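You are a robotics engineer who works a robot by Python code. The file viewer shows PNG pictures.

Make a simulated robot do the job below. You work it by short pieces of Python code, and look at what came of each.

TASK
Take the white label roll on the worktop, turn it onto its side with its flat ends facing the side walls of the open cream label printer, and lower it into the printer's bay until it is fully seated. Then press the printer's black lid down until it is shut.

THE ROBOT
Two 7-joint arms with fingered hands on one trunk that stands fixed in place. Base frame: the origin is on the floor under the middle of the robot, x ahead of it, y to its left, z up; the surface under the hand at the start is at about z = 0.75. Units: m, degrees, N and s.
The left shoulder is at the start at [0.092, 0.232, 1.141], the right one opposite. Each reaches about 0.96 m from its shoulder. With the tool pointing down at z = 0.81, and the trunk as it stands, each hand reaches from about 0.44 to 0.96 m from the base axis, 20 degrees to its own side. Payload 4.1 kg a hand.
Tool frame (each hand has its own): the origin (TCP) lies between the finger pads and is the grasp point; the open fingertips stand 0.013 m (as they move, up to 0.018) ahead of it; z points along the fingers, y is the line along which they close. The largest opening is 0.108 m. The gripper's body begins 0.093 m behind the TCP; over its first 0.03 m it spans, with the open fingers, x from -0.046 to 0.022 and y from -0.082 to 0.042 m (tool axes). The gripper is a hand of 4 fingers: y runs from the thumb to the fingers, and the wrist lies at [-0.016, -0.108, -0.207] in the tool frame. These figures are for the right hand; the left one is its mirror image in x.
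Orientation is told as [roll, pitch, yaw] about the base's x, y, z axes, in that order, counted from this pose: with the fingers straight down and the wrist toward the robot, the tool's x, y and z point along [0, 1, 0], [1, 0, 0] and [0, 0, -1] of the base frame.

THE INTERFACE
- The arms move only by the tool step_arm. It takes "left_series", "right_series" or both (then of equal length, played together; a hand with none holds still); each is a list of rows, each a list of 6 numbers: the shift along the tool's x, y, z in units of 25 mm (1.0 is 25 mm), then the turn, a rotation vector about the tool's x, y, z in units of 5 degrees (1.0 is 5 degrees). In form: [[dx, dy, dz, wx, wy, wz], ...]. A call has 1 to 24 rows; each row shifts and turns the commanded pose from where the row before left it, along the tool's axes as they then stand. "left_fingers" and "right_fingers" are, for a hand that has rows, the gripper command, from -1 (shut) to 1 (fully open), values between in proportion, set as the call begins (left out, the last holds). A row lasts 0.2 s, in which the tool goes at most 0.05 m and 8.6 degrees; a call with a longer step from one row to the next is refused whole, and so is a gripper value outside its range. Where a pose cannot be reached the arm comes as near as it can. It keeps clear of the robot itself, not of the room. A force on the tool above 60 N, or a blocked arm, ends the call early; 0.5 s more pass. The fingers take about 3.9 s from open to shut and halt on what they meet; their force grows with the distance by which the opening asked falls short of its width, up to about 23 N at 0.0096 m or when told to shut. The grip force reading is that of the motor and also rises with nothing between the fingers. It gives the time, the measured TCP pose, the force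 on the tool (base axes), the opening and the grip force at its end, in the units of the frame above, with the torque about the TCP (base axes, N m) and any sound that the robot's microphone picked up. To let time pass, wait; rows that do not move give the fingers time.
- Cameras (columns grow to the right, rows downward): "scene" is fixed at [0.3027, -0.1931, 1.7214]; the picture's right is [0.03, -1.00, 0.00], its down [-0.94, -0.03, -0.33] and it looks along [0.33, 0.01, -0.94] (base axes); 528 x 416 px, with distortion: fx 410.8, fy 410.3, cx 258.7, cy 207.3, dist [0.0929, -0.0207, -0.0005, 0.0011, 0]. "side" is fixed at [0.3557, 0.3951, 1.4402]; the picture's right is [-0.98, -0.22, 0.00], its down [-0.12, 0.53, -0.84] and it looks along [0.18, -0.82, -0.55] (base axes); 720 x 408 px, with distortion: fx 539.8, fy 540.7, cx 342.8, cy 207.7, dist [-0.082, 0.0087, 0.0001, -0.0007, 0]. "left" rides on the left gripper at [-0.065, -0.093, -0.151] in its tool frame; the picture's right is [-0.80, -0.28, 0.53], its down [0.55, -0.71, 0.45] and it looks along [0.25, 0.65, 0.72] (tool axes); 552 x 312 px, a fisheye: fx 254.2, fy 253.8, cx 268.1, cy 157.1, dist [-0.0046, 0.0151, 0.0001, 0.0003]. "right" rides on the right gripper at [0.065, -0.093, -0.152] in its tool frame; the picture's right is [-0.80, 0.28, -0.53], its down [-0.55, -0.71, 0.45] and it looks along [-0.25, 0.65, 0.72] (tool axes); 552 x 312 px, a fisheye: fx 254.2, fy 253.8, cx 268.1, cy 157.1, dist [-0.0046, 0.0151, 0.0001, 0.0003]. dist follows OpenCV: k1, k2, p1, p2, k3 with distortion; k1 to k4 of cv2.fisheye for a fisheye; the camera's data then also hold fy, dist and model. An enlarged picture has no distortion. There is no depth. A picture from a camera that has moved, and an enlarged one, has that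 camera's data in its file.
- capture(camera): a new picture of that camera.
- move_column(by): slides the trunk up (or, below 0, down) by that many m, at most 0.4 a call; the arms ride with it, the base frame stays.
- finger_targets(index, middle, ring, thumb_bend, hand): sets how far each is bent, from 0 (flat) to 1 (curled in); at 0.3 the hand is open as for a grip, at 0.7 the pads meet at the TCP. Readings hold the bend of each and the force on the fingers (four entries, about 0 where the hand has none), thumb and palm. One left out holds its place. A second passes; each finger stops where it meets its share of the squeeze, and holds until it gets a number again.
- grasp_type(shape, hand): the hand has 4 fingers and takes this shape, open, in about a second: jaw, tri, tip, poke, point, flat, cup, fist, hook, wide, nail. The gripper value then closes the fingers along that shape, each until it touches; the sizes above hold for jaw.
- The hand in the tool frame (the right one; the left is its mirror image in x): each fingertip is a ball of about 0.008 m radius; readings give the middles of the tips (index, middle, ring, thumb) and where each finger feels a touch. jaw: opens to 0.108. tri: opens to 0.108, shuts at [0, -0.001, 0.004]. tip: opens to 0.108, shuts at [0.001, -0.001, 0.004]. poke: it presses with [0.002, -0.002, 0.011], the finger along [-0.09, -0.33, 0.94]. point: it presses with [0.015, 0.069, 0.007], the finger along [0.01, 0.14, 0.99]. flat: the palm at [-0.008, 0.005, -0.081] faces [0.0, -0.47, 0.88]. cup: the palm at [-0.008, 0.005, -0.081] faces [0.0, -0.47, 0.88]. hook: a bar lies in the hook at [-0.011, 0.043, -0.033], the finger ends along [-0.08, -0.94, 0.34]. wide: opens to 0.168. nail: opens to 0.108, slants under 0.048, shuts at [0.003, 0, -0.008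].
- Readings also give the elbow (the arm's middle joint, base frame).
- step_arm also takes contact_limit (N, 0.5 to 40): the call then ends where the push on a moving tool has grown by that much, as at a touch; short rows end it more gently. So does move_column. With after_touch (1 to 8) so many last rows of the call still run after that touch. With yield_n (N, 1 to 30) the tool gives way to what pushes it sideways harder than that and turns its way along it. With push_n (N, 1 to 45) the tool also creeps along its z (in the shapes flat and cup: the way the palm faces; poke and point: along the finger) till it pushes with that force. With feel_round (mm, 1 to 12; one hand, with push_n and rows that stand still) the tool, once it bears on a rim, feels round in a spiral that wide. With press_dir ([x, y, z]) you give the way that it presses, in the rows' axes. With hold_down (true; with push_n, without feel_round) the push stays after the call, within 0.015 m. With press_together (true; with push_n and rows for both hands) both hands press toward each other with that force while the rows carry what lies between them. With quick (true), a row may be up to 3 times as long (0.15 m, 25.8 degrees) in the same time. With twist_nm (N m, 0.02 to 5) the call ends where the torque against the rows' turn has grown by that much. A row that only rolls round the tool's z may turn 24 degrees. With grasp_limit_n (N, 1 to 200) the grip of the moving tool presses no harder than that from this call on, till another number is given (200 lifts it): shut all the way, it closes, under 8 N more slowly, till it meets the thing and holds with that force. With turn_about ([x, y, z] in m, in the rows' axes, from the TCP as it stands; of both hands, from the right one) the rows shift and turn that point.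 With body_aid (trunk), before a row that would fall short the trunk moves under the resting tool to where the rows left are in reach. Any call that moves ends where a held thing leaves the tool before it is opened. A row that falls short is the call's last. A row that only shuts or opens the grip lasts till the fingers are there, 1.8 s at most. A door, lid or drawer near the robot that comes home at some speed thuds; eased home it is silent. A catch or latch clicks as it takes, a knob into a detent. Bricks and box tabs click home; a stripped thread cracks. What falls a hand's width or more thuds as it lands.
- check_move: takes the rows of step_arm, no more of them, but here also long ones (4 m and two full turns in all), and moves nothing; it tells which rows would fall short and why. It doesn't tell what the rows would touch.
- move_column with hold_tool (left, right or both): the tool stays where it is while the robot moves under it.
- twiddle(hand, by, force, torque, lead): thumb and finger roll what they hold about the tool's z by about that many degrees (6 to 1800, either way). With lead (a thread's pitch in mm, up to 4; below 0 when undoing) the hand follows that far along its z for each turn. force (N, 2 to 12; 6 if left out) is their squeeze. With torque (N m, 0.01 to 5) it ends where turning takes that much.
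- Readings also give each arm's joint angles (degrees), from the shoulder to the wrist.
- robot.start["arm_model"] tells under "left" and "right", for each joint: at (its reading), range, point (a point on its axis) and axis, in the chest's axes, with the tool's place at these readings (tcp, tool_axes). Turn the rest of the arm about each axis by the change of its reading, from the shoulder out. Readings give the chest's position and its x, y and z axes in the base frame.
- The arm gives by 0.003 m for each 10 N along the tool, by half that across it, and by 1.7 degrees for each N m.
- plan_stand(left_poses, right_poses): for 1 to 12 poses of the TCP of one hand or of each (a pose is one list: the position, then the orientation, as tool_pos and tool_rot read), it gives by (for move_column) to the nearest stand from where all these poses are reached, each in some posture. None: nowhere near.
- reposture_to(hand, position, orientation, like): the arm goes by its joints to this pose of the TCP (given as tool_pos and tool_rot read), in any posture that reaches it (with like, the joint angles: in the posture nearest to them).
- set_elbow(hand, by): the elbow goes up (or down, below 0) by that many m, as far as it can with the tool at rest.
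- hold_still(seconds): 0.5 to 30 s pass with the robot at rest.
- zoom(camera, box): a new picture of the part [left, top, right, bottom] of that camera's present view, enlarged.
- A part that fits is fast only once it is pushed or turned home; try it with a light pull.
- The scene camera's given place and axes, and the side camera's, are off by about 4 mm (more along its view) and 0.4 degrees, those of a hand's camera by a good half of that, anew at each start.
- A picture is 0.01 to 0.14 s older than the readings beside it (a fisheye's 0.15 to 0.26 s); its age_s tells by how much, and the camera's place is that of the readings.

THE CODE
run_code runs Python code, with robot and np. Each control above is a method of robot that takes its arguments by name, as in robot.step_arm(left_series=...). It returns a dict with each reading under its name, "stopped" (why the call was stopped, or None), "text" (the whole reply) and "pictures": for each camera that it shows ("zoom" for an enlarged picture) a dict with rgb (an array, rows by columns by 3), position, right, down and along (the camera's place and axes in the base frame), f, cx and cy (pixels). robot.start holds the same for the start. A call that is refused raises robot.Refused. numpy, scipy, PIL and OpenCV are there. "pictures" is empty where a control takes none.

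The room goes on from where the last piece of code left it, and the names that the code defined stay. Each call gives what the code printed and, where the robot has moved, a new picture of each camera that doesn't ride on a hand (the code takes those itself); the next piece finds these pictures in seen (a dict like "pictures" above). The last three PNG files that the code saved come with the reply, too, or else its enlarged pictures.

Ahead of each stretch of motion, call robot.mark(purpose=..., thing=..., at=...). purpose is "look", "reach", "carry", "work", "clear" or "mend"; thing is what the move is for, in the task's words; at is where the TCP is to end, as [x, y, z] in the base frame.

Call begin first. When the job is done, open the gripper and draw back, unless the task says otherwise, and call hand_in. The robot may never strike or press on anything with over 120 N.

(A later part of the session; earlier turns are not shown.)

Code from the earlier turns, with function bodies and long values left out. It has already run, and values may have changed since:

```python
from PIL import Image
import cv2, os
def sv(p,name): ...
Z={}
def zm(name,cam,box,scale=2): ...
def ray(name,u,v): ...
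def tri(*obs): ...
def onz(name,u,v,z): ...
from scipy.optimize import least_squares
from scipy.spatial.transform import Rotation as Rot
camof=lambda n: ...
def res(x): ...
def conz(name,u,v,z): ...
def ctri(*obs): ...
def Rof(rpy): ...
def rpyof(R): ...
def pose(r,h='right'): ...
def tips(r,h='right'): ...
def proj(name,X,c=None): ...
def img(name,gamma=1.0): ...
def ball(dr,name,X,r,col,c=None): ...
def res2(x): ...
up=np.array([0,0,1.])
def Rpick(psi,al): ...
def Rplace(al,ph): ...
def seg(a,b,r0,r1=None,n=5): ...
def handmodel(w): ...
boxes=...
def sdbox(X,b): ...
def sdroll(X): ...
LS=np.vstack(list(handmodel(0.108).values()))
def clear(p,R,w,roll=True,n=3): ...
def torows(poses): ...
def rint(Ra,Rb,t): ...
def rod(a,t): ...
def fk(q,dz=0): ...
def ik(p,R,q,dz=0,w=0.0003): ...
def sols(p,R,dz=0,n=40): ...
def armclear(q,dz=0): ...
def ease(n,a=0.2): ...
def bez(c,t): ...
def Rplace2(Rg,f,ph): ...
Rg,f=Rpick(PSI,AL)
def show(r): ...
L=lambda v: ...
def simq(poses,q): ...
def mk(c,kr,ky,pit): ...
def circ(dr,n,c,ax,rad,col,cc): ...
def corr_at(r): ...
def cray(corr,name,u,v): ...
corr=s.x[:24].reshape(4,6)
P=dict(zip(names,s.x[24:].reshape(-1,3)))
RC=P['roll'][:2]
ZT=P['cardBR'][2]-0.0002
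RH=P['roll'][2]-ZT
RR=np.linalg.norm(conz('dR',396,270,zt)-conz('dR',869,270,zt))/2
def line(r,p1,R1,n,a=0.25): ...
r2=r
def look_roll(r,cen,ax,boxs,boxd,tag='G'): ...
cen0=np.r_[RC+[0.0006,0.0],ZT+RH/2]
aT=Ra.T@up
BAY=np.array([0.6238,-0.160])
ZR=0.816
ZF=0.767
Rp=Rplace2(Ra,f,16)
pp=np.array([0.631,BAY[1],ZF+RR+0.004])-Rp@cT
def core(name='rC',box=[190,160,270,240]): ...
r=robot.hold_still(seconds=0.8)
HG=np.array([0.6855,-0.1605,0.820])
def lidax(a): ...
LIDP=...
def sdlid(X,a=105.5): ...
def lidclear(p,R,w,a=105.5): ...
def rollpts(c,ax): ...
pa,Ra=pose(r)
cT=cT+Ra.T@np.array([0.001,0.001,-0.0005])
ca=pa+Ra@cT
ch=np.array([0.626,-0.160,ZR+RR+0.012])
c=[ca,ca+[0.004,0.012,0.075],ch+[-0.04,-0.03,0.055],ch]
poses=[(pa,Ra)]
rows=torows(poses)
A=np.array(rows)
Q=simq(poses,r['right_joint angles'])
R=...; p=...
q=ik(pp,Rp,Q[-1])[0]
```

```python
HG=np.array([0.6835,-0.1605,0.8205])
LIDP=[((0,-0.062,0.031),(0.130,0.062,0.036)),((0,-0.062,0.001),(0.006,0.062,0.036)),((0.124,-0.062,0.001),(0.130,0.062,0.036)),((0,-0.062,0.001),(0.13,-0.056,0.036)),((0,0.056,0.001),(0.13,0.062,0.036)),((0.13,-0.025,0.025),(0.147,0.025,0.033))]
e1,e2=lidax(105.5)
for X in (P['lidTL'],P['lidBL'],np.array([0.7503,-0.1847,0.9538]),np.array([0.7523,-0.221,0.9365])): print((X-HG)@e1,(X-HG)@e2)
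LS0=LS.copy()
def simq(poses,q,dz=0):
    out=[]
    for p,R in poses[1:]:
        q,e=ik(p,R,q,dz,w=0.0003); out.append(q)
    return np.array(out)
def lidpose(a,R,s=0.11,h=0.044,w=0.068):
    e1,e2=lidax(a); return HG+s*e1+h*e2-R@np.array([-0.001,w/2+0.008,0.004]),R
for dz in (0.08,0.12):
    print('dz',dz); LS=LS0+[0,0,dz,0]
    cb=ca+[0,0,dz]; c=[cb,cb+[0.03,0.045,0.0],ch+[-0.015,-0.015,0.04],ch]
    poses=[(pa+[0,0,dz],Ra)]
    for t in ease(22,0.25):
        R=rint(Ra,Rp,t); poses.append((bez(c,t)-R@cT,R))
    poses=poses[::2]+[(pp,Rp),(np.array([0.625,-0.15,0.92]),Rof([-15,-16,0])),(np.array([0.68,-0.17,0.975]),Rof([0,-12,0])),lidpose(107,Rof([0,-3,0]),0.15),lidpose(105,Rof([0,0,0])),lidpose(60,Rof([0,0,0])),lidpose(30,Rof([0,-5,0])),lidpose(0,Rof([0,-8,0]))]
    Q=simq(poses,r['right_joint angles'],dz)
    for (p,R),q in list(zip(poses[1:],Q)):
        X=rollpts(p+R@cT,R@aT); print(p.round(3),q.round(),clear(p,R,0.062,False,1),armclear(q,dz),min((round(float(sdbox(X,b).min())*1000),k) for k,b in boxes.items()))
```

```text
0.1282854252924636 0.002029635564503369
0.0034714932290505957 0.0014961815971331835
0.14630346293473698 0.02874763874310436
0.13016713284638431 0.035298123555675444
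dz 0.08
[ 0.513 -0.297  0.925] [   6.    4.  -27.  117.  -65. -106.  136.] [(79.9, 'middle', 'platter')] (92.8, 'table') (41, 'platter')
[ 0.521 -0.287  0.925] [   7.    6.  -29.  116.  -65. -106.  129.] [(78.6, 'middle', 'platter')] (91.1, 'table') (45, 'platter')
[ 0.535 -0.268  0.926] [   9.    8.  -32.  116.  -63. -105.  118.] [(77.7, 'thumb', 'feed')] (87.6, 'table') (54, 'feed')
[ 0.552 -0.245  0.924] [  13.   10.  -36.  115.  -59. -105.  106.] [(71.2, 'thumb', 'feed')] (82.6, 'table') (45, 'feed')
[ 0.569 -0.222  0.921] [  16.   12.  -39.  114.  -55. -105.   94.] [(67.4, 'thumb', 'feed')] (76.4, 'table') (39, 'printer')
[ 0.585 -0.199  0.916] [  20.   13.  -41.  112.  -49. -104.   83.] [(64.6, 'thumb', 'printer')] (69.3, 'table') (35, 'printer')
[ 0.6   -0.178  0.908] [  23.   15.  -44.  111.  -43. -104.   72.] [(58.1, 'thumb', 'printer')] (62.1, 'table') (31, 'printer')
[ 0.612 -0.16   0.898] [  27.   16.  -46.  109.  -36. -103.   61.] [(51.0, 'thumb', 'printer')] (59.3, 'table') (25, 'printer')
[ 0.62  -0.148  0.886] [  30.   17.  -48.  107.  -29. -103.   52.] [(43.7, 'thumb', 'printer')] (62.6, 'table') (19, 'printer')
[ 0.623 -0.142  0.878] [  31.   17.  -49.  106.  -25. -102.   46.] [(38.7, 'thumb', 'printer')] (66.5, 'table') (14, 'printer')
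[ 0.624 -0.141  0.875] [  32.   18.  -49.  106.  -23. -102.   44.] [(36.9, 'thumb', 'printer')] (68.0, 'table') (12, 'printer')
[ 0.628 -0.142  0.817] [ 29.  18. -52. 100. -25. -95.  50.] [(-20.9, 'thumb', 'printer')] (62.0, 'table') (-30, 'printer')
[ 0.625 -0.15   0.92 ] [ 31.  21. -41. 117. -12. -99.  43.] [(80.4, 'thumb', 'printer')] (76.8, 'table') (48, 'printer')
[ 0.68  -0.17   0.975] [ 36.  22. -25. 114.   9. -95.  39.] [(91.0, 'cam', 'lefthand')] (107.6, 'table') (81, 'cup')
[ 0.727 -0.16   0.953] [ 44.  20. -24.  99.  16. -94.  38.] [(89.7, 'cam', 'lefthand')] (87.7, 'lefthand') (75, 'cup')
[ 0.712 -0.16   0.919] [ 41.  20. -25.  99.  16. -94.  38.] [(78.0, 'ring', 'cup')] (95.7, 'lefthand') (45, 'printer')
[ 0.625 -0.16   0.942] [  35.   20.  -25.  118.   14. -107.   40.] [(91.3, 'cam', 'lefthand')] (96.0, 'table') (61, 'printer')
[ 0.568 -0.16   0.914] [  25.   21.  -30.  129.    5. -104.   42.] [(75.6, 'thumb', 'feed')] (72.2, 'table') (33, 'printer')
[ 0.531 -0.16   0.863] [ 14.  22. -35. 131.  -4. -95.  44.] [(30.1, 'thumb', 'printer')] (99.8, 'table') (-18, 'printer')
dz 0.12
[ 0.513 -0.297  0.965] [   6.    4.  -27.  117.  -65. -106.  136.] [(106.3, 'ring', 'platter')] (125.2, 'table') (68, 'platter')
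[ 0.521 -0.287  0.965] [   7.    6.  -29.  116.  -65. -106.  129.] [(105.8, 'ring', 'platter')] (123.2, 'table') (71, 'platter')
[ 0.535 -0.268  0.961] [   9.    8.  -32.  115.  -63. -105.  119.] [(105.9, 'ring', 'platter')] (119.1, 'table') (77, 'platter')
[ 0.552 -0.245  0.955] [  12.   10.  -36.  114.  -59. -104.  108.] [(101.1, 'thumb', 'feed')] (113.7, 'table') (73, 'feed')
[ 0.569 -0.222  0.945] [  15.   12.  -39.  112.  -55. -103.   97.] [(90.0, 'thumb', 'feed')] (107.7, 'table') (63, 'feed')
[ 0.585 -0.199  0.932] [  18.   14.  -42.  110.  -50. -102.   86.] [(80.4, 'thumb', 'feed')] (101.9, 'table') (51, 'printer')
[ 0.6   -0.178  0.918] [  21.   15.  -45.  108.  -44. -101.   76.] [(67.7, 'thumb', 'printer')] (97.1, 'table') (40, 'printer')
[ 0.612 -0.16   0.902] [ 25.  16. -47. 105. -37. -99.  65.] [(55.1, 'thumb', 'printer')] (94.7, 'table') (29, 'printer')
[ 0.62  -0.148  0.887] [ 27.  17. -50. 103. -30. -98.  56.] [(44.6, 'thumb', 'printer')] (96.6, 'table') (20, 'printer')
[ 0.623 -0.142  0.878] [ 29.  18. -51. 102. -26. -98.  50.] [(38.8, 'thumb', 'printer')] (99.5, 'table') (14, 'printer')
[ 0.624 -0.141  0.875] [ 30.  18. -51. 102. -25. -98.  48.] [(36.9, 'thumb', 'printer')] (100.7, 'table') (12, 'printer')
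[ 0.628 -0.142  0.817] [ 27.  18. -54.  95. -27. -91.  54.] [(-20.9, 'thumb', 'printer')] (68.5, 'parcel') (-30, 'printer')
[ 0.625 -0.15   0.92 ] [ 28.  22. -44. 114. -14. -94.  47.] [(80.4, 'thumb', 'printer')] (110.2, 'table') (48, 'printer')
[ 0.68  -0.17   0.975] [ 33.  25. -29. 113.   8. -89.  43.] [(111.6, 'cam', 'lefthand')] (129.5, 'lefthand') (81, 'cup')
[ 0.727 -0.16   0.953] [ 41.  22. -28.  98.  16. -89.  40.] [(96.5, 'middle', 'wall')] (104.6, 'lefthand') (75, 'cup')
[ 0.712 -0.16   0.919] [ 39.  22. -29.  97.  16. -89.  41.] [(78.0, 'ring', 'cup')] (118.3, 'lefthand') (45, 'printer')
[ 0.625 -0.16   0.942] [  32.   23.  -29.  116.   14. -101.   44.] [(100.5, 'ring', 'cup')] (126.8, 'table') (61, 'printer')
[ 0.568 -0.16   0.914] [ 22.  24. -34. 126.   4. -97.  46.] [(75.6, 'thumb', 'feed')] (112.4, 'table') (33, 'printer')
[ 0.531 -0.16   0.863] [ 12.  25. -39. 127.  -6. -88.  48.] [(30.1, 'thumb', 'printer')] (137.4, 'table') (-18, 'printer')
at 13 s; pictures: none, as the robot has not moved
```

```python
DZ=0.05; LS=LS0+[0,0,DZ,0]
def carry(pa,Ra):
    cb=pa+Ra@cT; c=[cb,cb+[0.022,0.032,0.032],ch+[-0.02,-0.018,0.048],ch]; poses=[(pa,Ra)]
    for t in ease(22,0.25):
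        R=rint(Ra,Rp,t); poses.append((bez(c,t)-R@cT,R))
    return poses
poses=carry(pa+[0,0,DZ],Ra); Q=simq(poses+[(pp,Rp)],r['right_joint angles'],DZ)
ac=min(armclear(q,DZ) for q in Q); print(ac,Q.min(0),Q.max(0),min(clear(p,R,0.062,False,1) for p,R in poses),[min(round(float(sdbox(rollpts(p+R@cT,R@aT),b).min())*1000) for b in boxes.values()) for p,R in poses])
assert ac[0]>25
robot.mark(purpose='carry',thing='white label roll',at=L(pp))
r=robot.move_column(by=DZ); show(r)
rows=torows(carry(*pose(r))); t1=robot.check_move(right_series=rows)['text']; print(t1)
if t1.startswith('every') and r['right_finger forces'][4]>6:
    r=robot.step_arm(right_series=rows,right_fingers=-0.01,grasp_limit_n=13); show(r)
    p,R=pose(r); look_roll(r,p+R@cT,R@aT,[200,140,300,255],[185,245,340,385])
```

```text
(33.5, 'table') [   5.9708    3.6981  -50.303   102.6612  -65.3862 -107.274    41.5281] [ 33.8591  17.5081 -26.8248 118.2741 -22.4478 -98.444  137.218 ] [(36.9, 'thumb', 'printer')] [33, 34, 35, 37, 39, 42, 47, 44, 41, 39, 39, 37, 36, 35, 34, 31, 28, 24, 21, 17, 15, 13, 12]
time: 14.3
right_tool_pos: [0.5118, -0.2989, 0.8959]
right_tool_rot: [62.3, 2.1, -114.4]
right_ft_force: [0.0, 0.0, -1.6]
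right_torque: [0.01, 0.02, -0.01]
right_width: 0.0608
right_gripper_force: 9.7
right_shape: jaw
right_bend: [0.46, 0.47, 0.51, 0.48]
right_finger forces: [5.6, 2.5, 0.5, 0.0, 8.7, 0.1]
right_fingertips: [[0.009, 0.0393, 0.0055], [-0.0104, 0.0388, 0.0037], [-0.0267, 0.0332, -0.0002], [-0.0042, -0.0373, 0.0031]]
right_touch: [[0.0091, 0.0346, 0.0052], [-0.0095, 0.0331, 0.0079], [-0.0257, 0.0277, 0.0044], [-0.003, -0.0337, 0.0049]]
right_joint angles: [5.8, 3.5, -27.2, 117.5, -65.9, -106.5, 137.5]
right_elbow: [0.1364, -0.2466, 0.7889]
trunk travel left (down, up): [-0.674, 0.266]
chest position: [0.005, -0.0004, 1.1667]
chest axes: [[1.0, 0.0, -0.004], [0.0, 1.0, 0.0002], [0.004, -0.0002, 1.0]]
stopped None
every row is in reach
right fingertips at the last pose, as now bent (base frame): [[0.662, -0.136, 0.878], [0.659, -0.152, 0.887], [0.65, -0.165, 0.896], [0.586, -0.144, 0.864]]
time: 19.2
right_tool_pos: [0.6228, -0.1407, 0.8753]
right_tool_rot: [-27.3, -15.8, -1.7]
right_ft_force: [1.1, 0.0, -1.5]
right_torque: [-0.01, 0.01, 0.0]
right_width: 0.0565
right_gripper_force: 6.5
right_shape: jaw
right_bend: [0.46, 0.51, 0.54, 0.5]
right_finger forces: [4.7, 0.1, 0.0, 0.1, 4.9, 0.1]
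right_fingertips: [[0.009, 0.0393, 0.0055], [-0.0102, 0.0331, 0.0039], [-0.0272, 0.0295, -0.0001], [-0.0031, -0.0358, 0.0022]]
right_touch: [[0.0091, 0.0344, 0.0054], -, -, [-0.0009, -0.0305, 0.0037]]
right_joint angles: [31.6, 14.5, -45.1, 109.1, -25.7, -104.5, 37.7]
right_elbow: [0.3019, -0.2934, 0.8574]
right joints allow a turn about the tool's z of: [60.0, -270.0]
trunk travel left (down, up): [-0.674, 0.266]
chest position: [0.006, -0.0007, 1.1669]
chest axes: [[1.0, 0.0, -0.0045], [0.0, 1.0, 0.0], [0.0045, 0.0, 1.0]]
stopped None
sG2 {'position': array([ 0.3027, -0.1931,  1.7214]), 'right': array([ 0.0346, -0.9994,  0.    ]), 'down': array([-0.9429, -0.0326, -0.3315]), 'along': array([ 0.3313,  0.0115, -0.9435]), 'f': 1495.9, 'cx': 295.5, 'cy': 244.7, 'age_s': 0.064, 'rgb': (419, 528, 3), 'scale': 2}
dG2 {'position': array([0.3557, 0.3951, 1.4402]), 'right': array([-0.9761, -0.2175,  0.    ]), 'down': array([-0.1187,  0.5324, -0.8381]), 'along': array([ 0.1823, -0.818 , -0.5455]), 'f': 1558.5, 'cx': 595.2, 'cy': -107.7, 'age_s': 0.036, 'rgb': (411, 720, 3), 'scale': 2}
rG2 {'position': array([ 0.5085, -0.0101,  0.95  ]), 'right': array([ 0.0287, -0.4661,  0.8843]), 'down': array([-0.6584, -0.6745, -0.3341]), 'along': array([ 0.7521, -0.5726, -0.3262]), 'f': 474.9, 'cx': 349.6, 'cy': 213.6, 'age_s': 0.171, 'rgb': (552, 552, 3), 'scale': 2}
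at 19 s; pictures: scene, side, sG2.png, dG2.png, rG2.png
```

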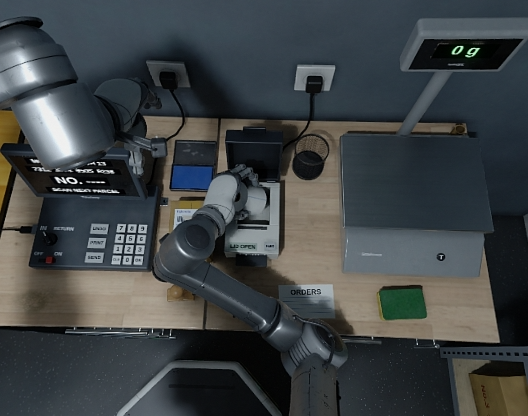

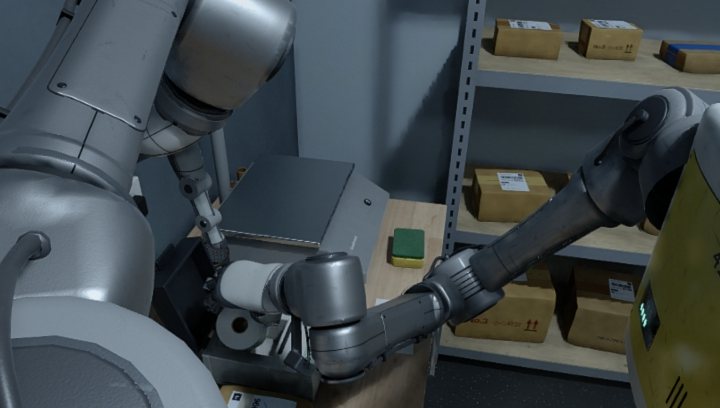

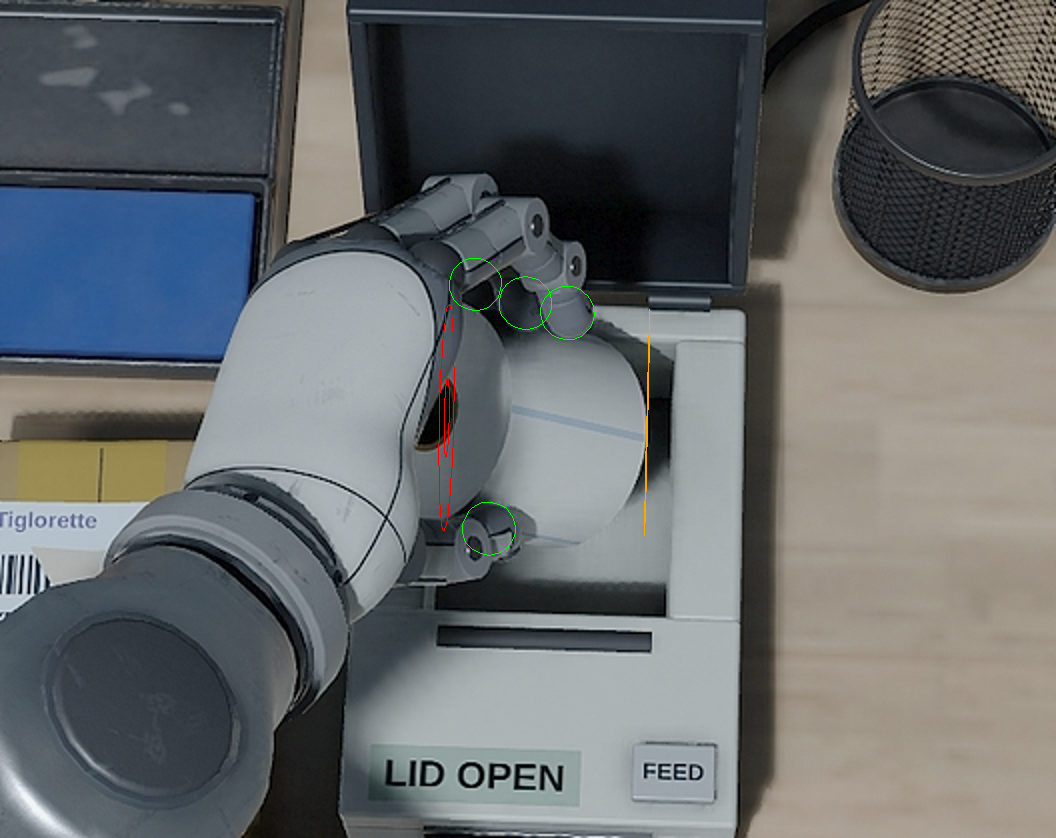

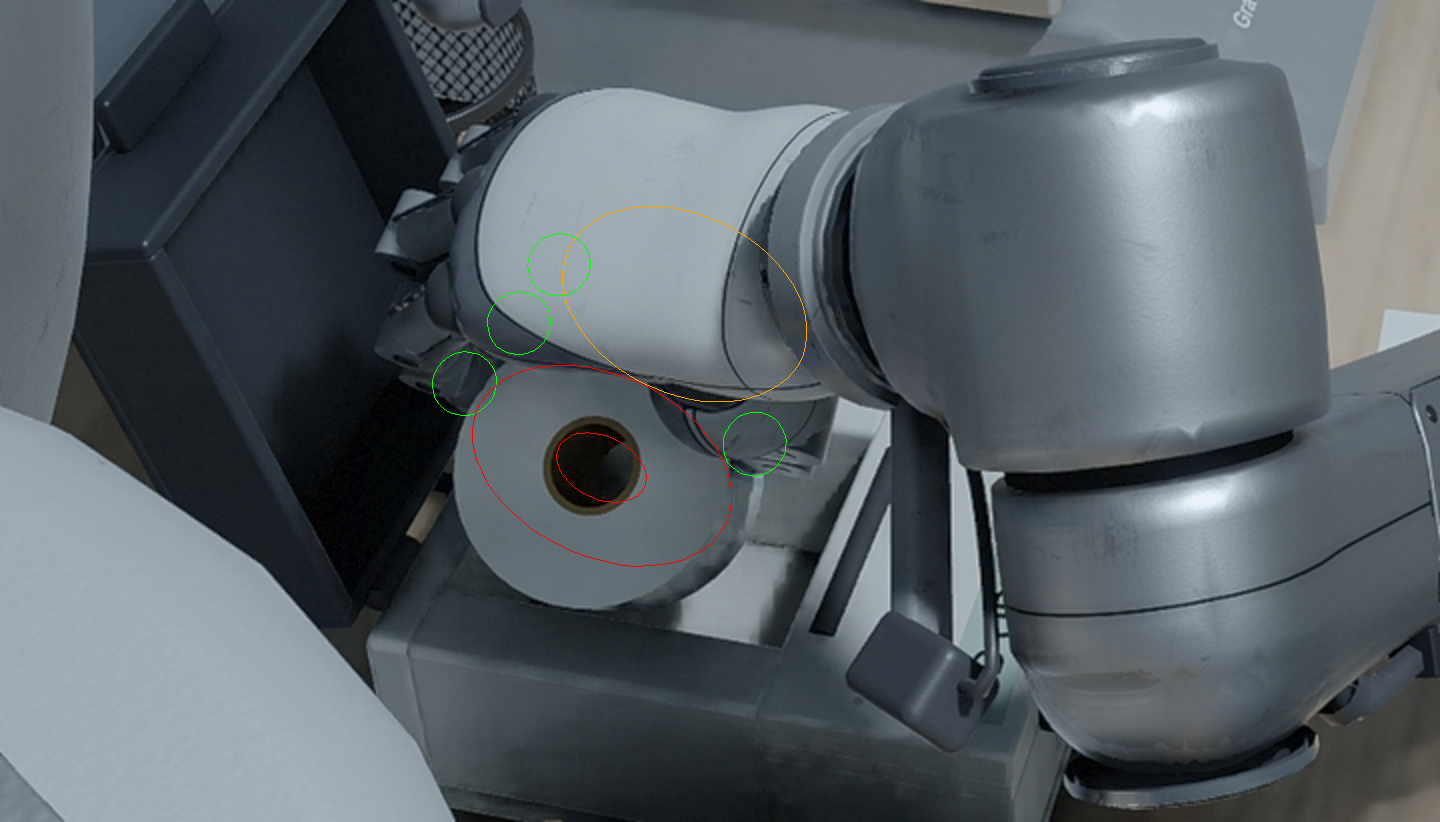

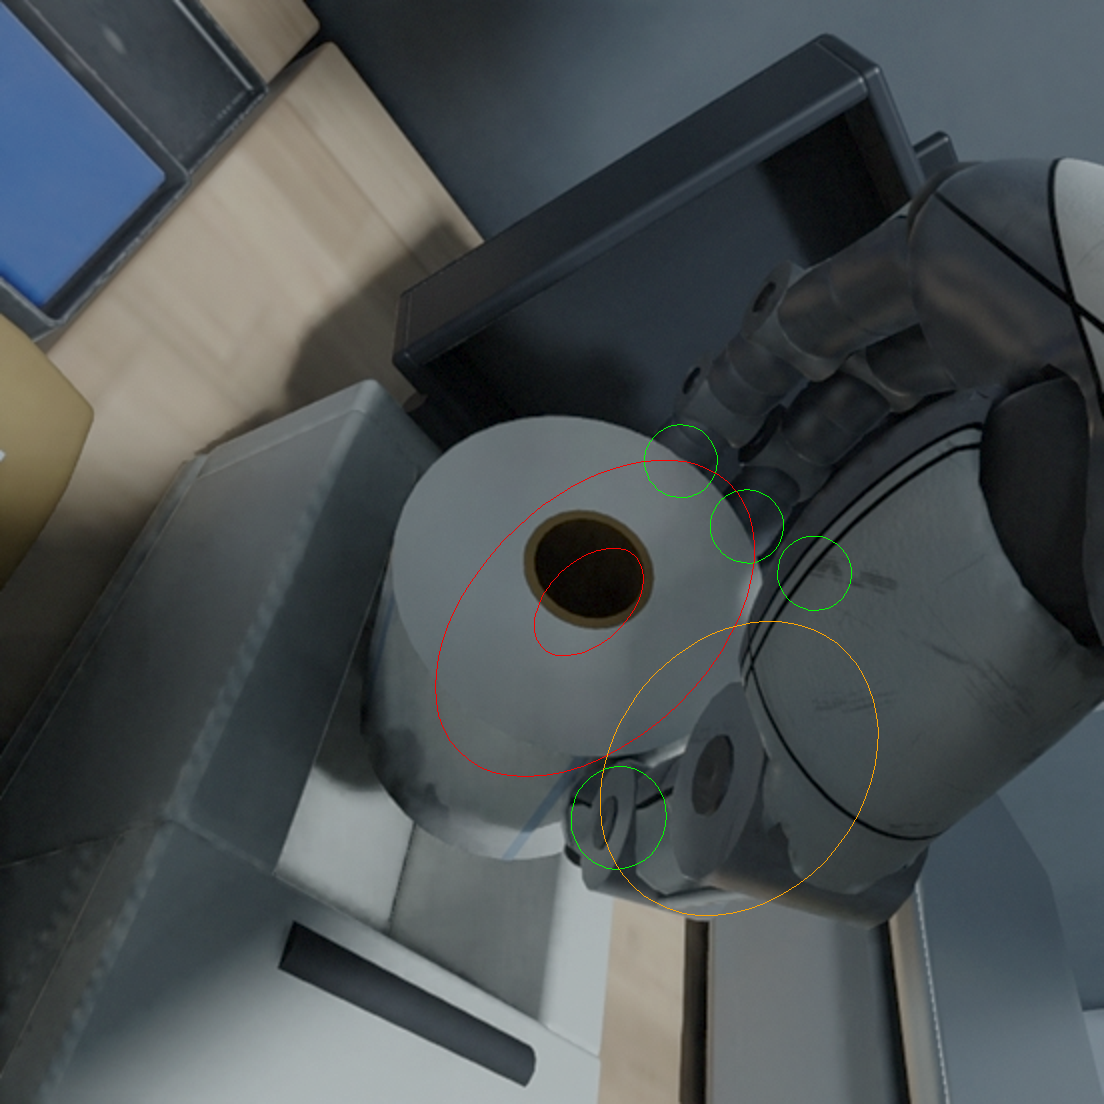

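```python
r3=r
def fitroll(near,far,cores,x0):
    def un(x):
        ax=np.array([np.sin(x[3])*np.cos(x[4]),np.cos(x[3])*np.cos(x[4]),np.sin(x[4])]); return x[:3],ax
    t=np.linspace(0,2*np.pi,720)
    def rs(x):
        c,ax=un(x); a=np.cross(ax,[0,0,1.]);a/=np.linalg.norm(a);b=np.cross(ax,a); C=RR*(np.outer(np.cos(t),a)+np.outer(np.sin(t),b)); out=[]
        for sg,obs in((1,near),(-1,far)):
            for ob in obs:
                o,d=cray(corr,*ob); out.append(np.linalg.norm(np.cross(c+sg*ax*RH/2+C-o,d),axis=1).min())
        for ob in cores:
            o,d=cray(corr,*ob); out+=list(np.cross(c+ax*RH/2-o,d))
        return np.array(out)*1000
    s=least_squares(rs,x0,x_scale=[.01,.01,.01,.2,.2],diff_step=1e-4); print('res',s.fun.round(1),np.degrees(s.x[3:])); return un(s.x)
near=[('sG2',511,400),('sG2',497,335),('sG2',500,465),('dG2',455,470),('dG2',490,570),('dG2',595,610),('dG2',700,560),('rG2',555,415),('rG2',392,560),('rG2',430,465),('rG2',440,685),('rG2',762,585)]
far=[('sG2',647,425),('sG2',632,370),('sG2',630,490),('sG2',590,535),('rG2',362,715),('rG2',410,815),('rG2',510,859)]
cR,aR=fitroll(near,far,[('dG2',592,465),('rG2',588,569)],[0.625,-0.155,0.847,0.1,0.5])
print(cR,aR); X=rollpts(cR,aR); print(X.min(0),X.max(0),X[X[:,2].argmin()])
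p,R=pose(r); T=tips(r); print(T)
for t in T:
    d=t-cR; print('axial',d@aR,'radial',np.linalg.norm(d-(d@aR)*aR),d-(d@aR)*aR)
piv=T[0]-T[3]; piv/=np.linalg.norm(piv); d=cR-T[3]; print('pivot',piv,'com off',d-(d@piv)*piv,'torque',np.cross(d,[0,0,-1.92])@piv)
print(core()); print(robot.capture(camera='right')['text'])
```

```text
res [ 0.3  0.2  0.8  0.5  0.6  0.6  1.1  1.4  0.8  1.7  0.5  0.1  0.7  0.2  0.3  0.5  0.   0.3  0.3 -1.3 -0.3 -0.3  0.8 -0.2  1.3] [-14.4182  48.0479]
[ 0.6298 -0.1433  0.8446] [-0.1665  0.6475  0.7437]
[ 0.5905 -0.1897  0.7985] [ 0.6692 -0.0969  0.8907] [ 0.6293 -0.1381  0.7985]
[[ 0.6632 -0.1364  0.8773]
 [ 0.654  -0.1525  0.8855]
 [ 0.647  -0.1656  0.8954]
 [ 0.5884 -0.1434  0.865 ]]
axial 0.02320865006046553 radial 0.04112158565233593 [ 0.0372 -0.0081  0.0154]
axial 0.02041023588834323 radial 0.043794582780817694 [ 0.0275 -0.0224  0.0257]
axial 0.02049735188769401 radial 0.054300906191715605 [ 0.0206 -0.0355  0.0355]
axial 0.02197759772156509 radial 0.04061506653348694 [-0.0378 -0.0144  0.004 ]
pivot [0.9826 0.0922 0.1614] com off [ 0.0047 -0.0033 -0.0264] torque 0.00708857584822041
(array([347.84, 223.93]), array([195.5, 229.4]), 1628.9)
taken
at 19 s; pictures: rC.png
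```

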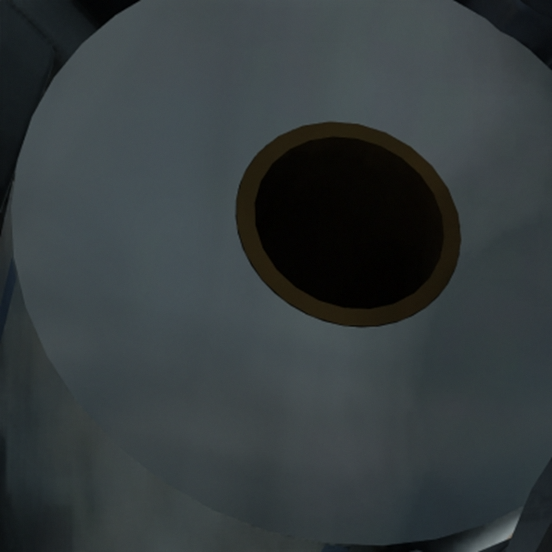

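```python
YL,YR,ZR=-0.1208,-0.199,0.8162
e=np.radians(47); aV=np.array([0,np.cos(e),np.sin(e)]); rV=np.array([0,-np.sin(e),np.cos(e)])
cV=np.array([0.621,YL,ZR])-(YL-YR)*np.cos(e)*aV+RH/2*aV+RR*rV
def sdcyl(X,c,ax):
    D=X-c; a=D@ax; q=np.c_[np.linalg.norm(D-np.outer(a,ax),axis=1)-RR,np.abs(a)-RH/2]
    return np.linalg.norm(np.maximum(q,0),axis=1)+np.minimum(q.max(1),0)
xs=np.linspace(0.577,0.671,95); rimL=np.c_[xs,xs*0+YL,xs*0+ZR]; rimR=np.c_[xs,xs*0+YR,xs*0+ZR]
pa,Ra=pose(r3); cT3=Ra.T@(cR-pa); aT3=Ra.T@aR
D=Rot.align_vectors([aV,[1,0,0]],[aR,piv],weights=[100,1])[0].as_matrix(); Rv=D@Ra; print(cV,rpyof(Rv),D@piv)
poses=[(pa,Ra)]
for t in ease(9,0.35):
    R=rint(Ra,Rv,t); poses.append((cR+(cV+0.002*up-cR)*t-R@cT3,R))
for k in (0.001,0,-0.001): poses.append((cV+k*up-Rv@cT3,Rv))
for p,R in poses: print(p,(sdcyl(rimL,p+R@cT3,R@aT3).min()*1000).round(1),(sdcyl(rimR,p+R@cT3,R@aT3).min()*1000).round(1),lidclear(p,R,0.06)[0])
rows=torows(poses); t1=robot.check_move(right_series=rows)['text']; print(t1)
Q=simq(poses,r['right_joint angles'],DZ); print(Q[-1],armclear(Q[-1],DZ))
if t1.startswith('every'):
    robot.mark(purpose='mend',thing='white label roll',at=L(poses[-1][0]))
    r=robot.step_arm(right_series=rows+[[0]*6]*2,contact_limit=3); show(r)
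    look_roll(r,cV,aV,[205,155,300,255],[185,265,330,385],'V')
```

```text
[ 0.621  -0.1616  0.8234] [-30.0497  -7.4456  -6.0278] [0.9999 0.0109 0.0117]
[ 0.6228 -0.1407  0.8753] 0.9 23.2 (40.2, 'index')
[ 0.6227 -0.1411  0.8748] 1.0 22.6 (40.4, 'index')
[ 0.6224 -0.1425  0.8733] 1.1 20.8 (41.0, 'index')
[ 0.6218 -0.1447  0.8708] 1.2 17.8 (40.5, 'index')
[ 0.6211 -0.1476  0.8676] 1.3 14.0 (37.4, 'index')
[ 0.6205 -0.1504  0.8645] 1.4 10.3 (34.4, 'index')
[ 0.6198 -0.1533  0.8612] 1.4 6.7 (31.7, 'index')
[ 0.6193 -0.1556  0.8587] 1.4 3.8 (29.7, 'index')
[ 0.619  -0.1569  0.8571] 1.4 2.0 (28.6, 'index')
[ 0.6189 -0.1574  0.8566] 1.4 1.5 (28.3, 'index')
[ 0.6189 -0.1574  0.8556] 0.7 0.7 (27.7, 'index')
[ 0.6189 -0.1574  0.8546] 0.0 -0.0 (27.0, 'index')
[ 0.6189 -0.1574  0.8536] -0.7 -0.7 (26.4, 'index')
every row is in reach
right fingertips at the last pose, as now bent (base frame): [[0.659, -0.156, 0.85], [0.65, -0.171, 0.859], [0.644, -0.183, 0.871], [0.583, -0.157, 0.848]]
[  33.2324   12.9174  -42.5477  103.2753  -21.5364 -109.6008   35.4131] (37.5, 'table')
time: 21.1
right_tool_pos: [0.6205, -0.1499, 0.8649]
right_tool_rot: [-28.8, -11.0, -4.4]
right_ft_force: [0.3, -2.2, 0.9]
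right_torque: [0.0, 0.0, 0.03]
right_width: 0.0552
right_gripper_force: 4.5
right_shape: jaw
right_bend: [0.48, 0.51, 0.54, 0.49]
right_finger forces: [3.9, 0.1, 0.0, 0.0, 3.5, 0.1]
right_fingertips: [[0.0093, 0.0388, 0.0045], [-0.0102, 0.0331, 0.0039], [-0.0272, 0.0295, -0.0001], [-0.0031, -0.0358, 0.0022]]
right_touch: [[0.0093, 0.0322, 0.0052], -, -, [-0.0006, -0.0296, 0.0036]]
right_joint angles: [32.5, 13.3, -43.4, 106.5, -23.7, -108.3, 36.0]
right_elbow: [0.3099, -0.2845, 0.8646]
right joints allow a turn about the tool's z of: [60.0, -270.0]
trunk travel left (down, up): [-0.674, 0.266]
chest position: [0.0059, -0.0008, 1.1669]
chest axes: [[1.0, 0.0, -0.0043], [0.0, 1.0, 0.0001], [0.0043, -0.0001, 1.0]]
stopped in row 7 (right hand): the force on the tool changed by as much as was asked; the commanded pose now lies on the row's line, as far along as the tool got
stopped stopped in row 7 (right hand): the force on the tool changed by as much as was asked; the commanded pose now lies on the row's line, as far along as the tool got
sV2 {'position': array([ 0.3027, -0.1931,  1.7214]), 'right': array([ 0.0346, -0.9994,  0.    ]), 'down': array([-0.9429, -0.0326, -0.3315]), 'along': array([ 0.3313,  0.0115, -0.9435]), 'f': 1719.2, 'cx': 289.8, 'cy': 218.7, 'age_s': 0.053, 'rgb': (419, 528, 3), 'scale': 2}
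dV2 {'position': array([0.3557, 0.3951, 1.4402]), 'right': array([-0.9761, -0.2175,  0.    ]), 'down': array([-0.1187,  0.5324, -0.8381]), 'along': array([ 0.1823, -0.818 , -0.5455]), 'f': 1813.3, 'cx': 650.6, 'cy': -192.6, 'age_s': 0.092, 'rgb': (411, 720, 3), 'scale': 2}
rV2 {'position': array([ 0.5195, -0.0114,  0.9472]), 'right': array([ 0.0816, -0.4514,  0.8886]), 'down': array([-0.7198, -0.6434, -0.2608]), 'along': array([ 0.6894, -0.6182, -0.3774]), 'f': 474.9, 'cx': 349.6, 'cy': 213.6, 'age_s': 0.193, 'rgb': (552, 552, 3), 'scale': 2}
at 21 s; pictures: scene, side, sV2.png, dV2.png, rV2.png
```

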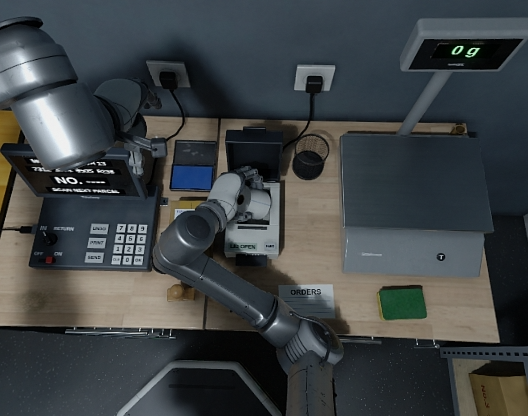

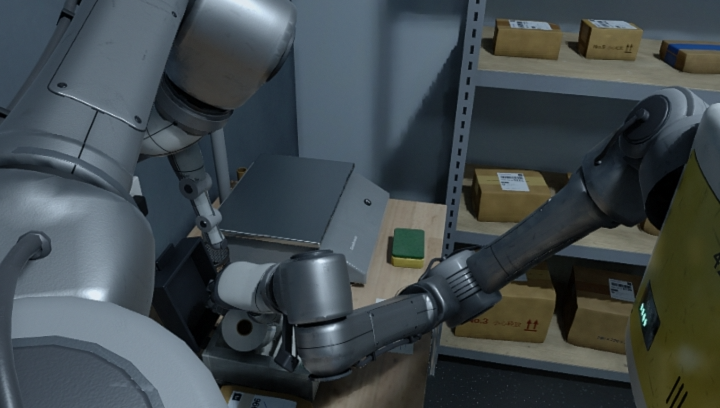

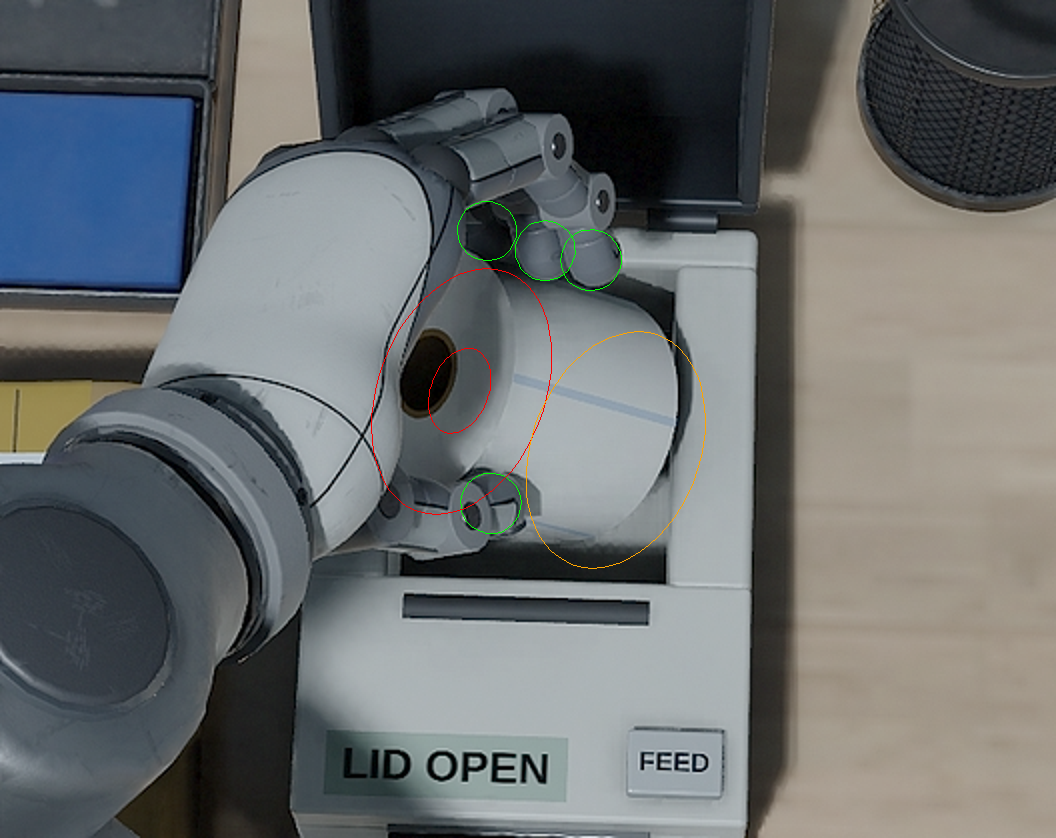

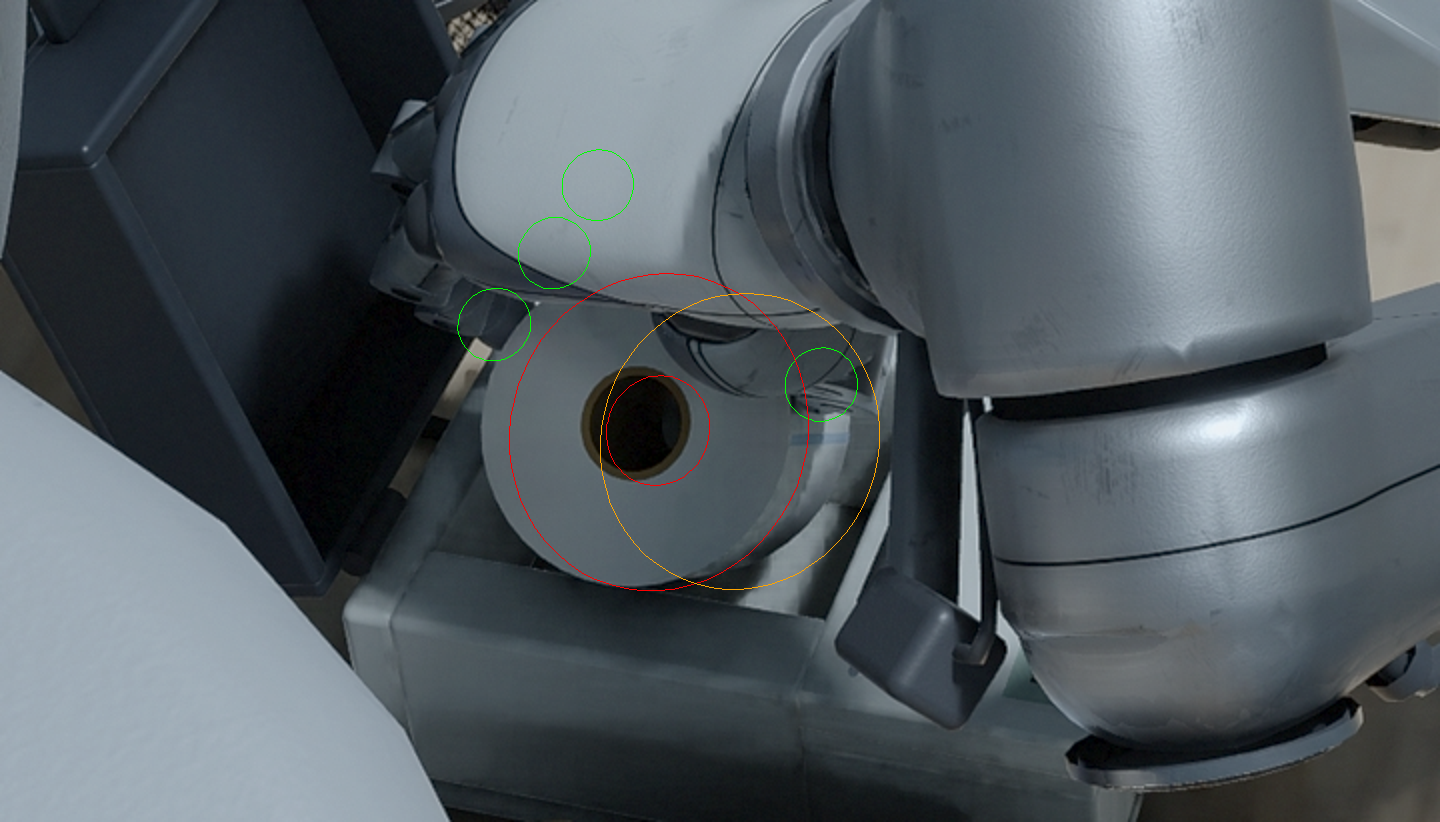

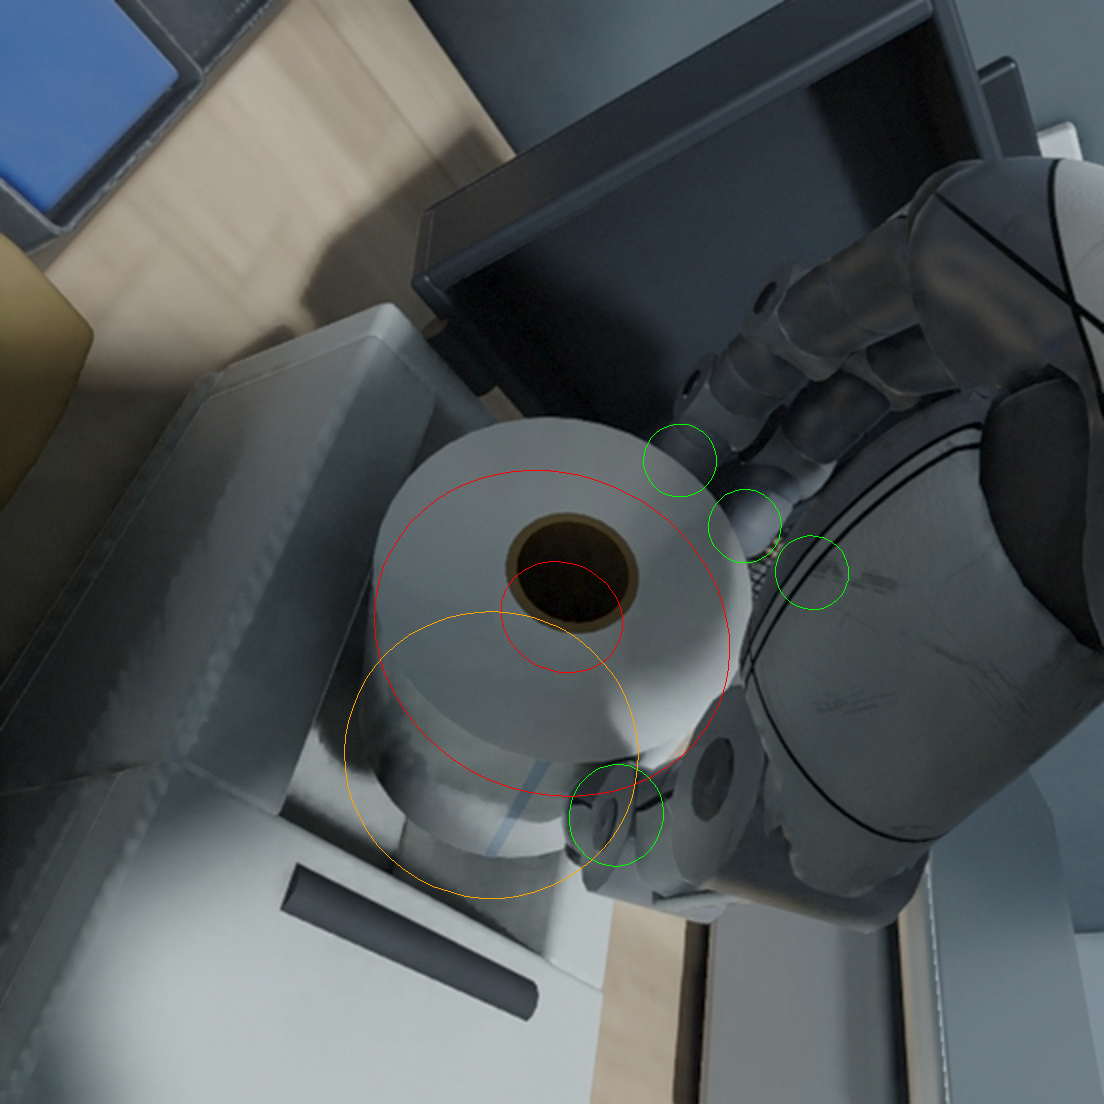

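```python
r4=r
near=[('sV2',514,345),('sV2',505,290),('sV2',505,410),('sV2',480,460),('sV2',430,483),('dV2',482,425),('dV2',520,535),('dV2',635,586),('dV2',760,515),('dV2',788,440),('dV2',505,345),('rV2',545,418),('rV2',373,565),('rV2',420,462),('rV2',420,688),('rV2',545,761),('rV2',752,600),('rV2',660,455)]
far=[('sV2',677,410),('sV2',665,350),('sV2',655,480),('sV2',615,528),('rV2',490,857),('rV2',405,818),('rV2',372,770)]
cR4,aR4=fitroll(near,far,[('dV2',636,423),('rV2',572,572),('sV2',428,374)],[0.625,-0.152,0.835,-0.1,0.75])
print(cR4,aR4); X=rollpts(cR4,aR4); print(X.min(0),X.max(0),X[X[:,2].argmin()])
for nm,rim in (('L',rimL),('R',rimR)):
    sdv=sdcyl(rim,cR4,aR4); k=sdv.argmin(); print(nm,sdv[k],rim[k],'axial',(rim[k]-cR4)@aR4)
T=tips(r)
for t in T:
    d=t-cR4; print('axial',d@aR4,'radial',np.linalg.norm(d-(d@aR4)*aR4),d-(d@aR4)*aR4)
piv=T[0]-T[3]; piv/=np.linalg.norm(piv); d=cR4-T[3]; print('pivot',piv,'com off',d-(d@piv)*piv)
print('bayFL',ctri(('rV2',281,812),('dV2',826,619),('sV2',386,579)),'bayFR',ctri(('rV2',545,957),('sV2',668,586)),'seamR',ctri(('rV2',602,992),('sV2',751,589)),'oBL',ctri(('rV2',385,305),('dV2',345,612)))
```

```text
res [ 0.5  0.2  0.4  1.   2.9  0.5  1.5  1.4  0.2  0.4  0.4  1.1  1.4  1.9  0.5  0.5  0.1  0.1  0.6  0.6  0.3  0.6  0.2  0.1  0.2 -1.5 -0.  -0.7  1.   0.5  0.5
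 -0.7  0.3 -0.2] [-4.2708 45.9197]
[ 0.6242 -0.153   0.8325] [-0.0518  0.6937  0.7184]
[ 0.588  -0.1993  0.7863] [ 0.6604 -0.1066  0.8788] [ 0.6213 -0.1497  0.7863]
L -0.0002584729824722243 [ 0.624  -0.1208  0.8162] axial 0.010625838487942584
R 0.011528760166143386 [ 0.598  -0.199   0.8162] axial -0.042277184124005135
axial 0.024932862833793586 radial 0.04154440359116491 [ 0.0376 -0.0113  0.0136]
axial 0.020379260483486653 radial 0.0454049836723783 [ 0.0286 -0.0243  0.0255]
axial 0.019817620243278582 radial 0.0561478081119402 [ 0.0218 -0.0364  0.0367]
axial 0.02147024657898311 radial 0.0411769868435538 [-0.0379 -0.0129  0.0097]
pivot [0.995  0.0528 0.0845] com off [ 0.0026 -0.0039 -0.0282]
bayFL (array([ 0.5773, -0.1208,  0.8148]), [1.6, 1.4, 1.0]) bayFR (array([ 0.5777, -0.1989,  0.813 ]), [0.4, 0.4]) seamR (array([ 0.577 , -0.2218,  0.8138]), [0.1, 0.1]) oBL (array([ 0.6817, -0.0984,  0.8155]), [2.1, 2.1])
at 21 s; pictures: none, as the robot has not moved
```

```python
pa,Ra=pose(r4); cT4=Ra.T@(cR4-pa); aT4=Ra.T@aR4
e=np.radians(46); aV=np.array([0,np.cos(e),np.sin(e)]); rV=np.array([0,-np.sin(e),np.cos(e)])
cV=np.array([0.6225,YL,ZR])-(YL-YR)*np.cos(e)*aV+RH/2*aV+RR*rV
D=Rot.align_vectors([aV,[1,0,0]],[aR4,piv],weights=[100,1])[0].as_matrix(); Rv=D@Ra
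tgt=cV+0.0006*rV-0.0008*aV
poses=[(pa,Ra)]
for t in ease(7,0.4):
    R=rint(Ra,Rv,t); poses.append((cR4+(tgt-cR4)*t+0.0006*rV*(1-t)-R@cT4,R))
robot.mark(purpose='mend',thing='white label roll',at=L(poses[-1][0]))
r=robot.step_arm(right_series=torows(poses)+[[0]*6]*2,contact_limit=5); show(r); print(poses[-1][0],cV)
look_roll(r,cV,aV,[205,155,300,255],[185,265,330,385],'W')
```

```text
time: 23.4
right_tool_pos: [0.6206, -0.1587, 0.8577]
right_tool_rot: [-29.0, -8.4, -5.3]
right_ft_force: [0.8, -0.5, 2.2]
right_mean force: [0.73, -0.64, 2.77]
right_torque: [0.01, 0.0, -0.03]
right_width: 0.0552
right_gripper_force: 4.1
right_shape: jaw
right_bend: [0.47, 0.51, 0.54, 0.49]
right_finger forces: [3.8, 0.0, 0.0, 0.1, 3.3, 0.0]
right_fingertips: [[0.009, 0.0384, 0.0055], [-0.0102, 0.0331, 0.0039], [-0.0272, 0.0295, -0.0001], [-0.0033, -0.0352, 0.0029]]
right_touch: [[0.0098, 0.0315, 0.0038], -, -, [0.0008, -0.0302, 0.0029]]
right_joint angles: [32.5, 13.3, -42.0, 105.5, -22.0, -108.9, 35.0]
right_elbow: [0.3099, -0.2845, 0.8646]
right joints allow a turn about the tool's z of: [60.0, -260.0]
trunk travel left (down, up): [-0.674, 0.266]
chest position: [0.0057, -0.0007, 1.1669]
chest axes: [[1.0, 0.0, -0.0042], [0.0, 1.0, 0.0], [0.0042, 0.0, 1.0]]
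stopped None
[ 0.6205 -0.16    0.8558] [ 0.6225 -0.1621  0.8234]
sW2 {'position': array([ 0.3027, -0.1931,  1.7214]), 'right': array([ 0.0346, -0.9994,  0.    ]), 'down': array([-0.9429, -0.0326, -0.3315]), 'along': array([ 0.3313,  0.0115, -0.9435]), 'f': 1719.2, 'cx': 289.8, 'cy': 218.7, 'age_s': 0.081, 'rgb': (419, 528, 3), 'scale': 2}
dW2 {'position': array([0.3557, 0.3951, 1.4402]), 'right': array([-0.9761, -0.2175,  0.    ]), 'down': array([-0.1187,  0.5324, -0.8381]), 'along': array([ 0.1823, -0.818 , -0.5455]), 'f': 1813.3, 'cx': 650.6, 'cy': -192.6, 'age_s': 0.053, 'rgb': (411, 720, 3), 'scale': 2}
rW2 {'position': array([ 0.5267, -0.0194,  0.9439]), 'right': array([ 0.1142, -0.4527,  0.8843]), 'down': array([-0.7417, -0.6311, -0.2272]), 'along': array([ 0.6609, -0.63  , -0.4078]), 'f': 474.9, 'cx': 349.6, 'cy': 213.6, 'age_s': 0.188, 'rgb': (552, 552, 3), 'scale': 2}
at 23 s; pictures: scene, side, sW2.png, dW2.png, rW2.png
```

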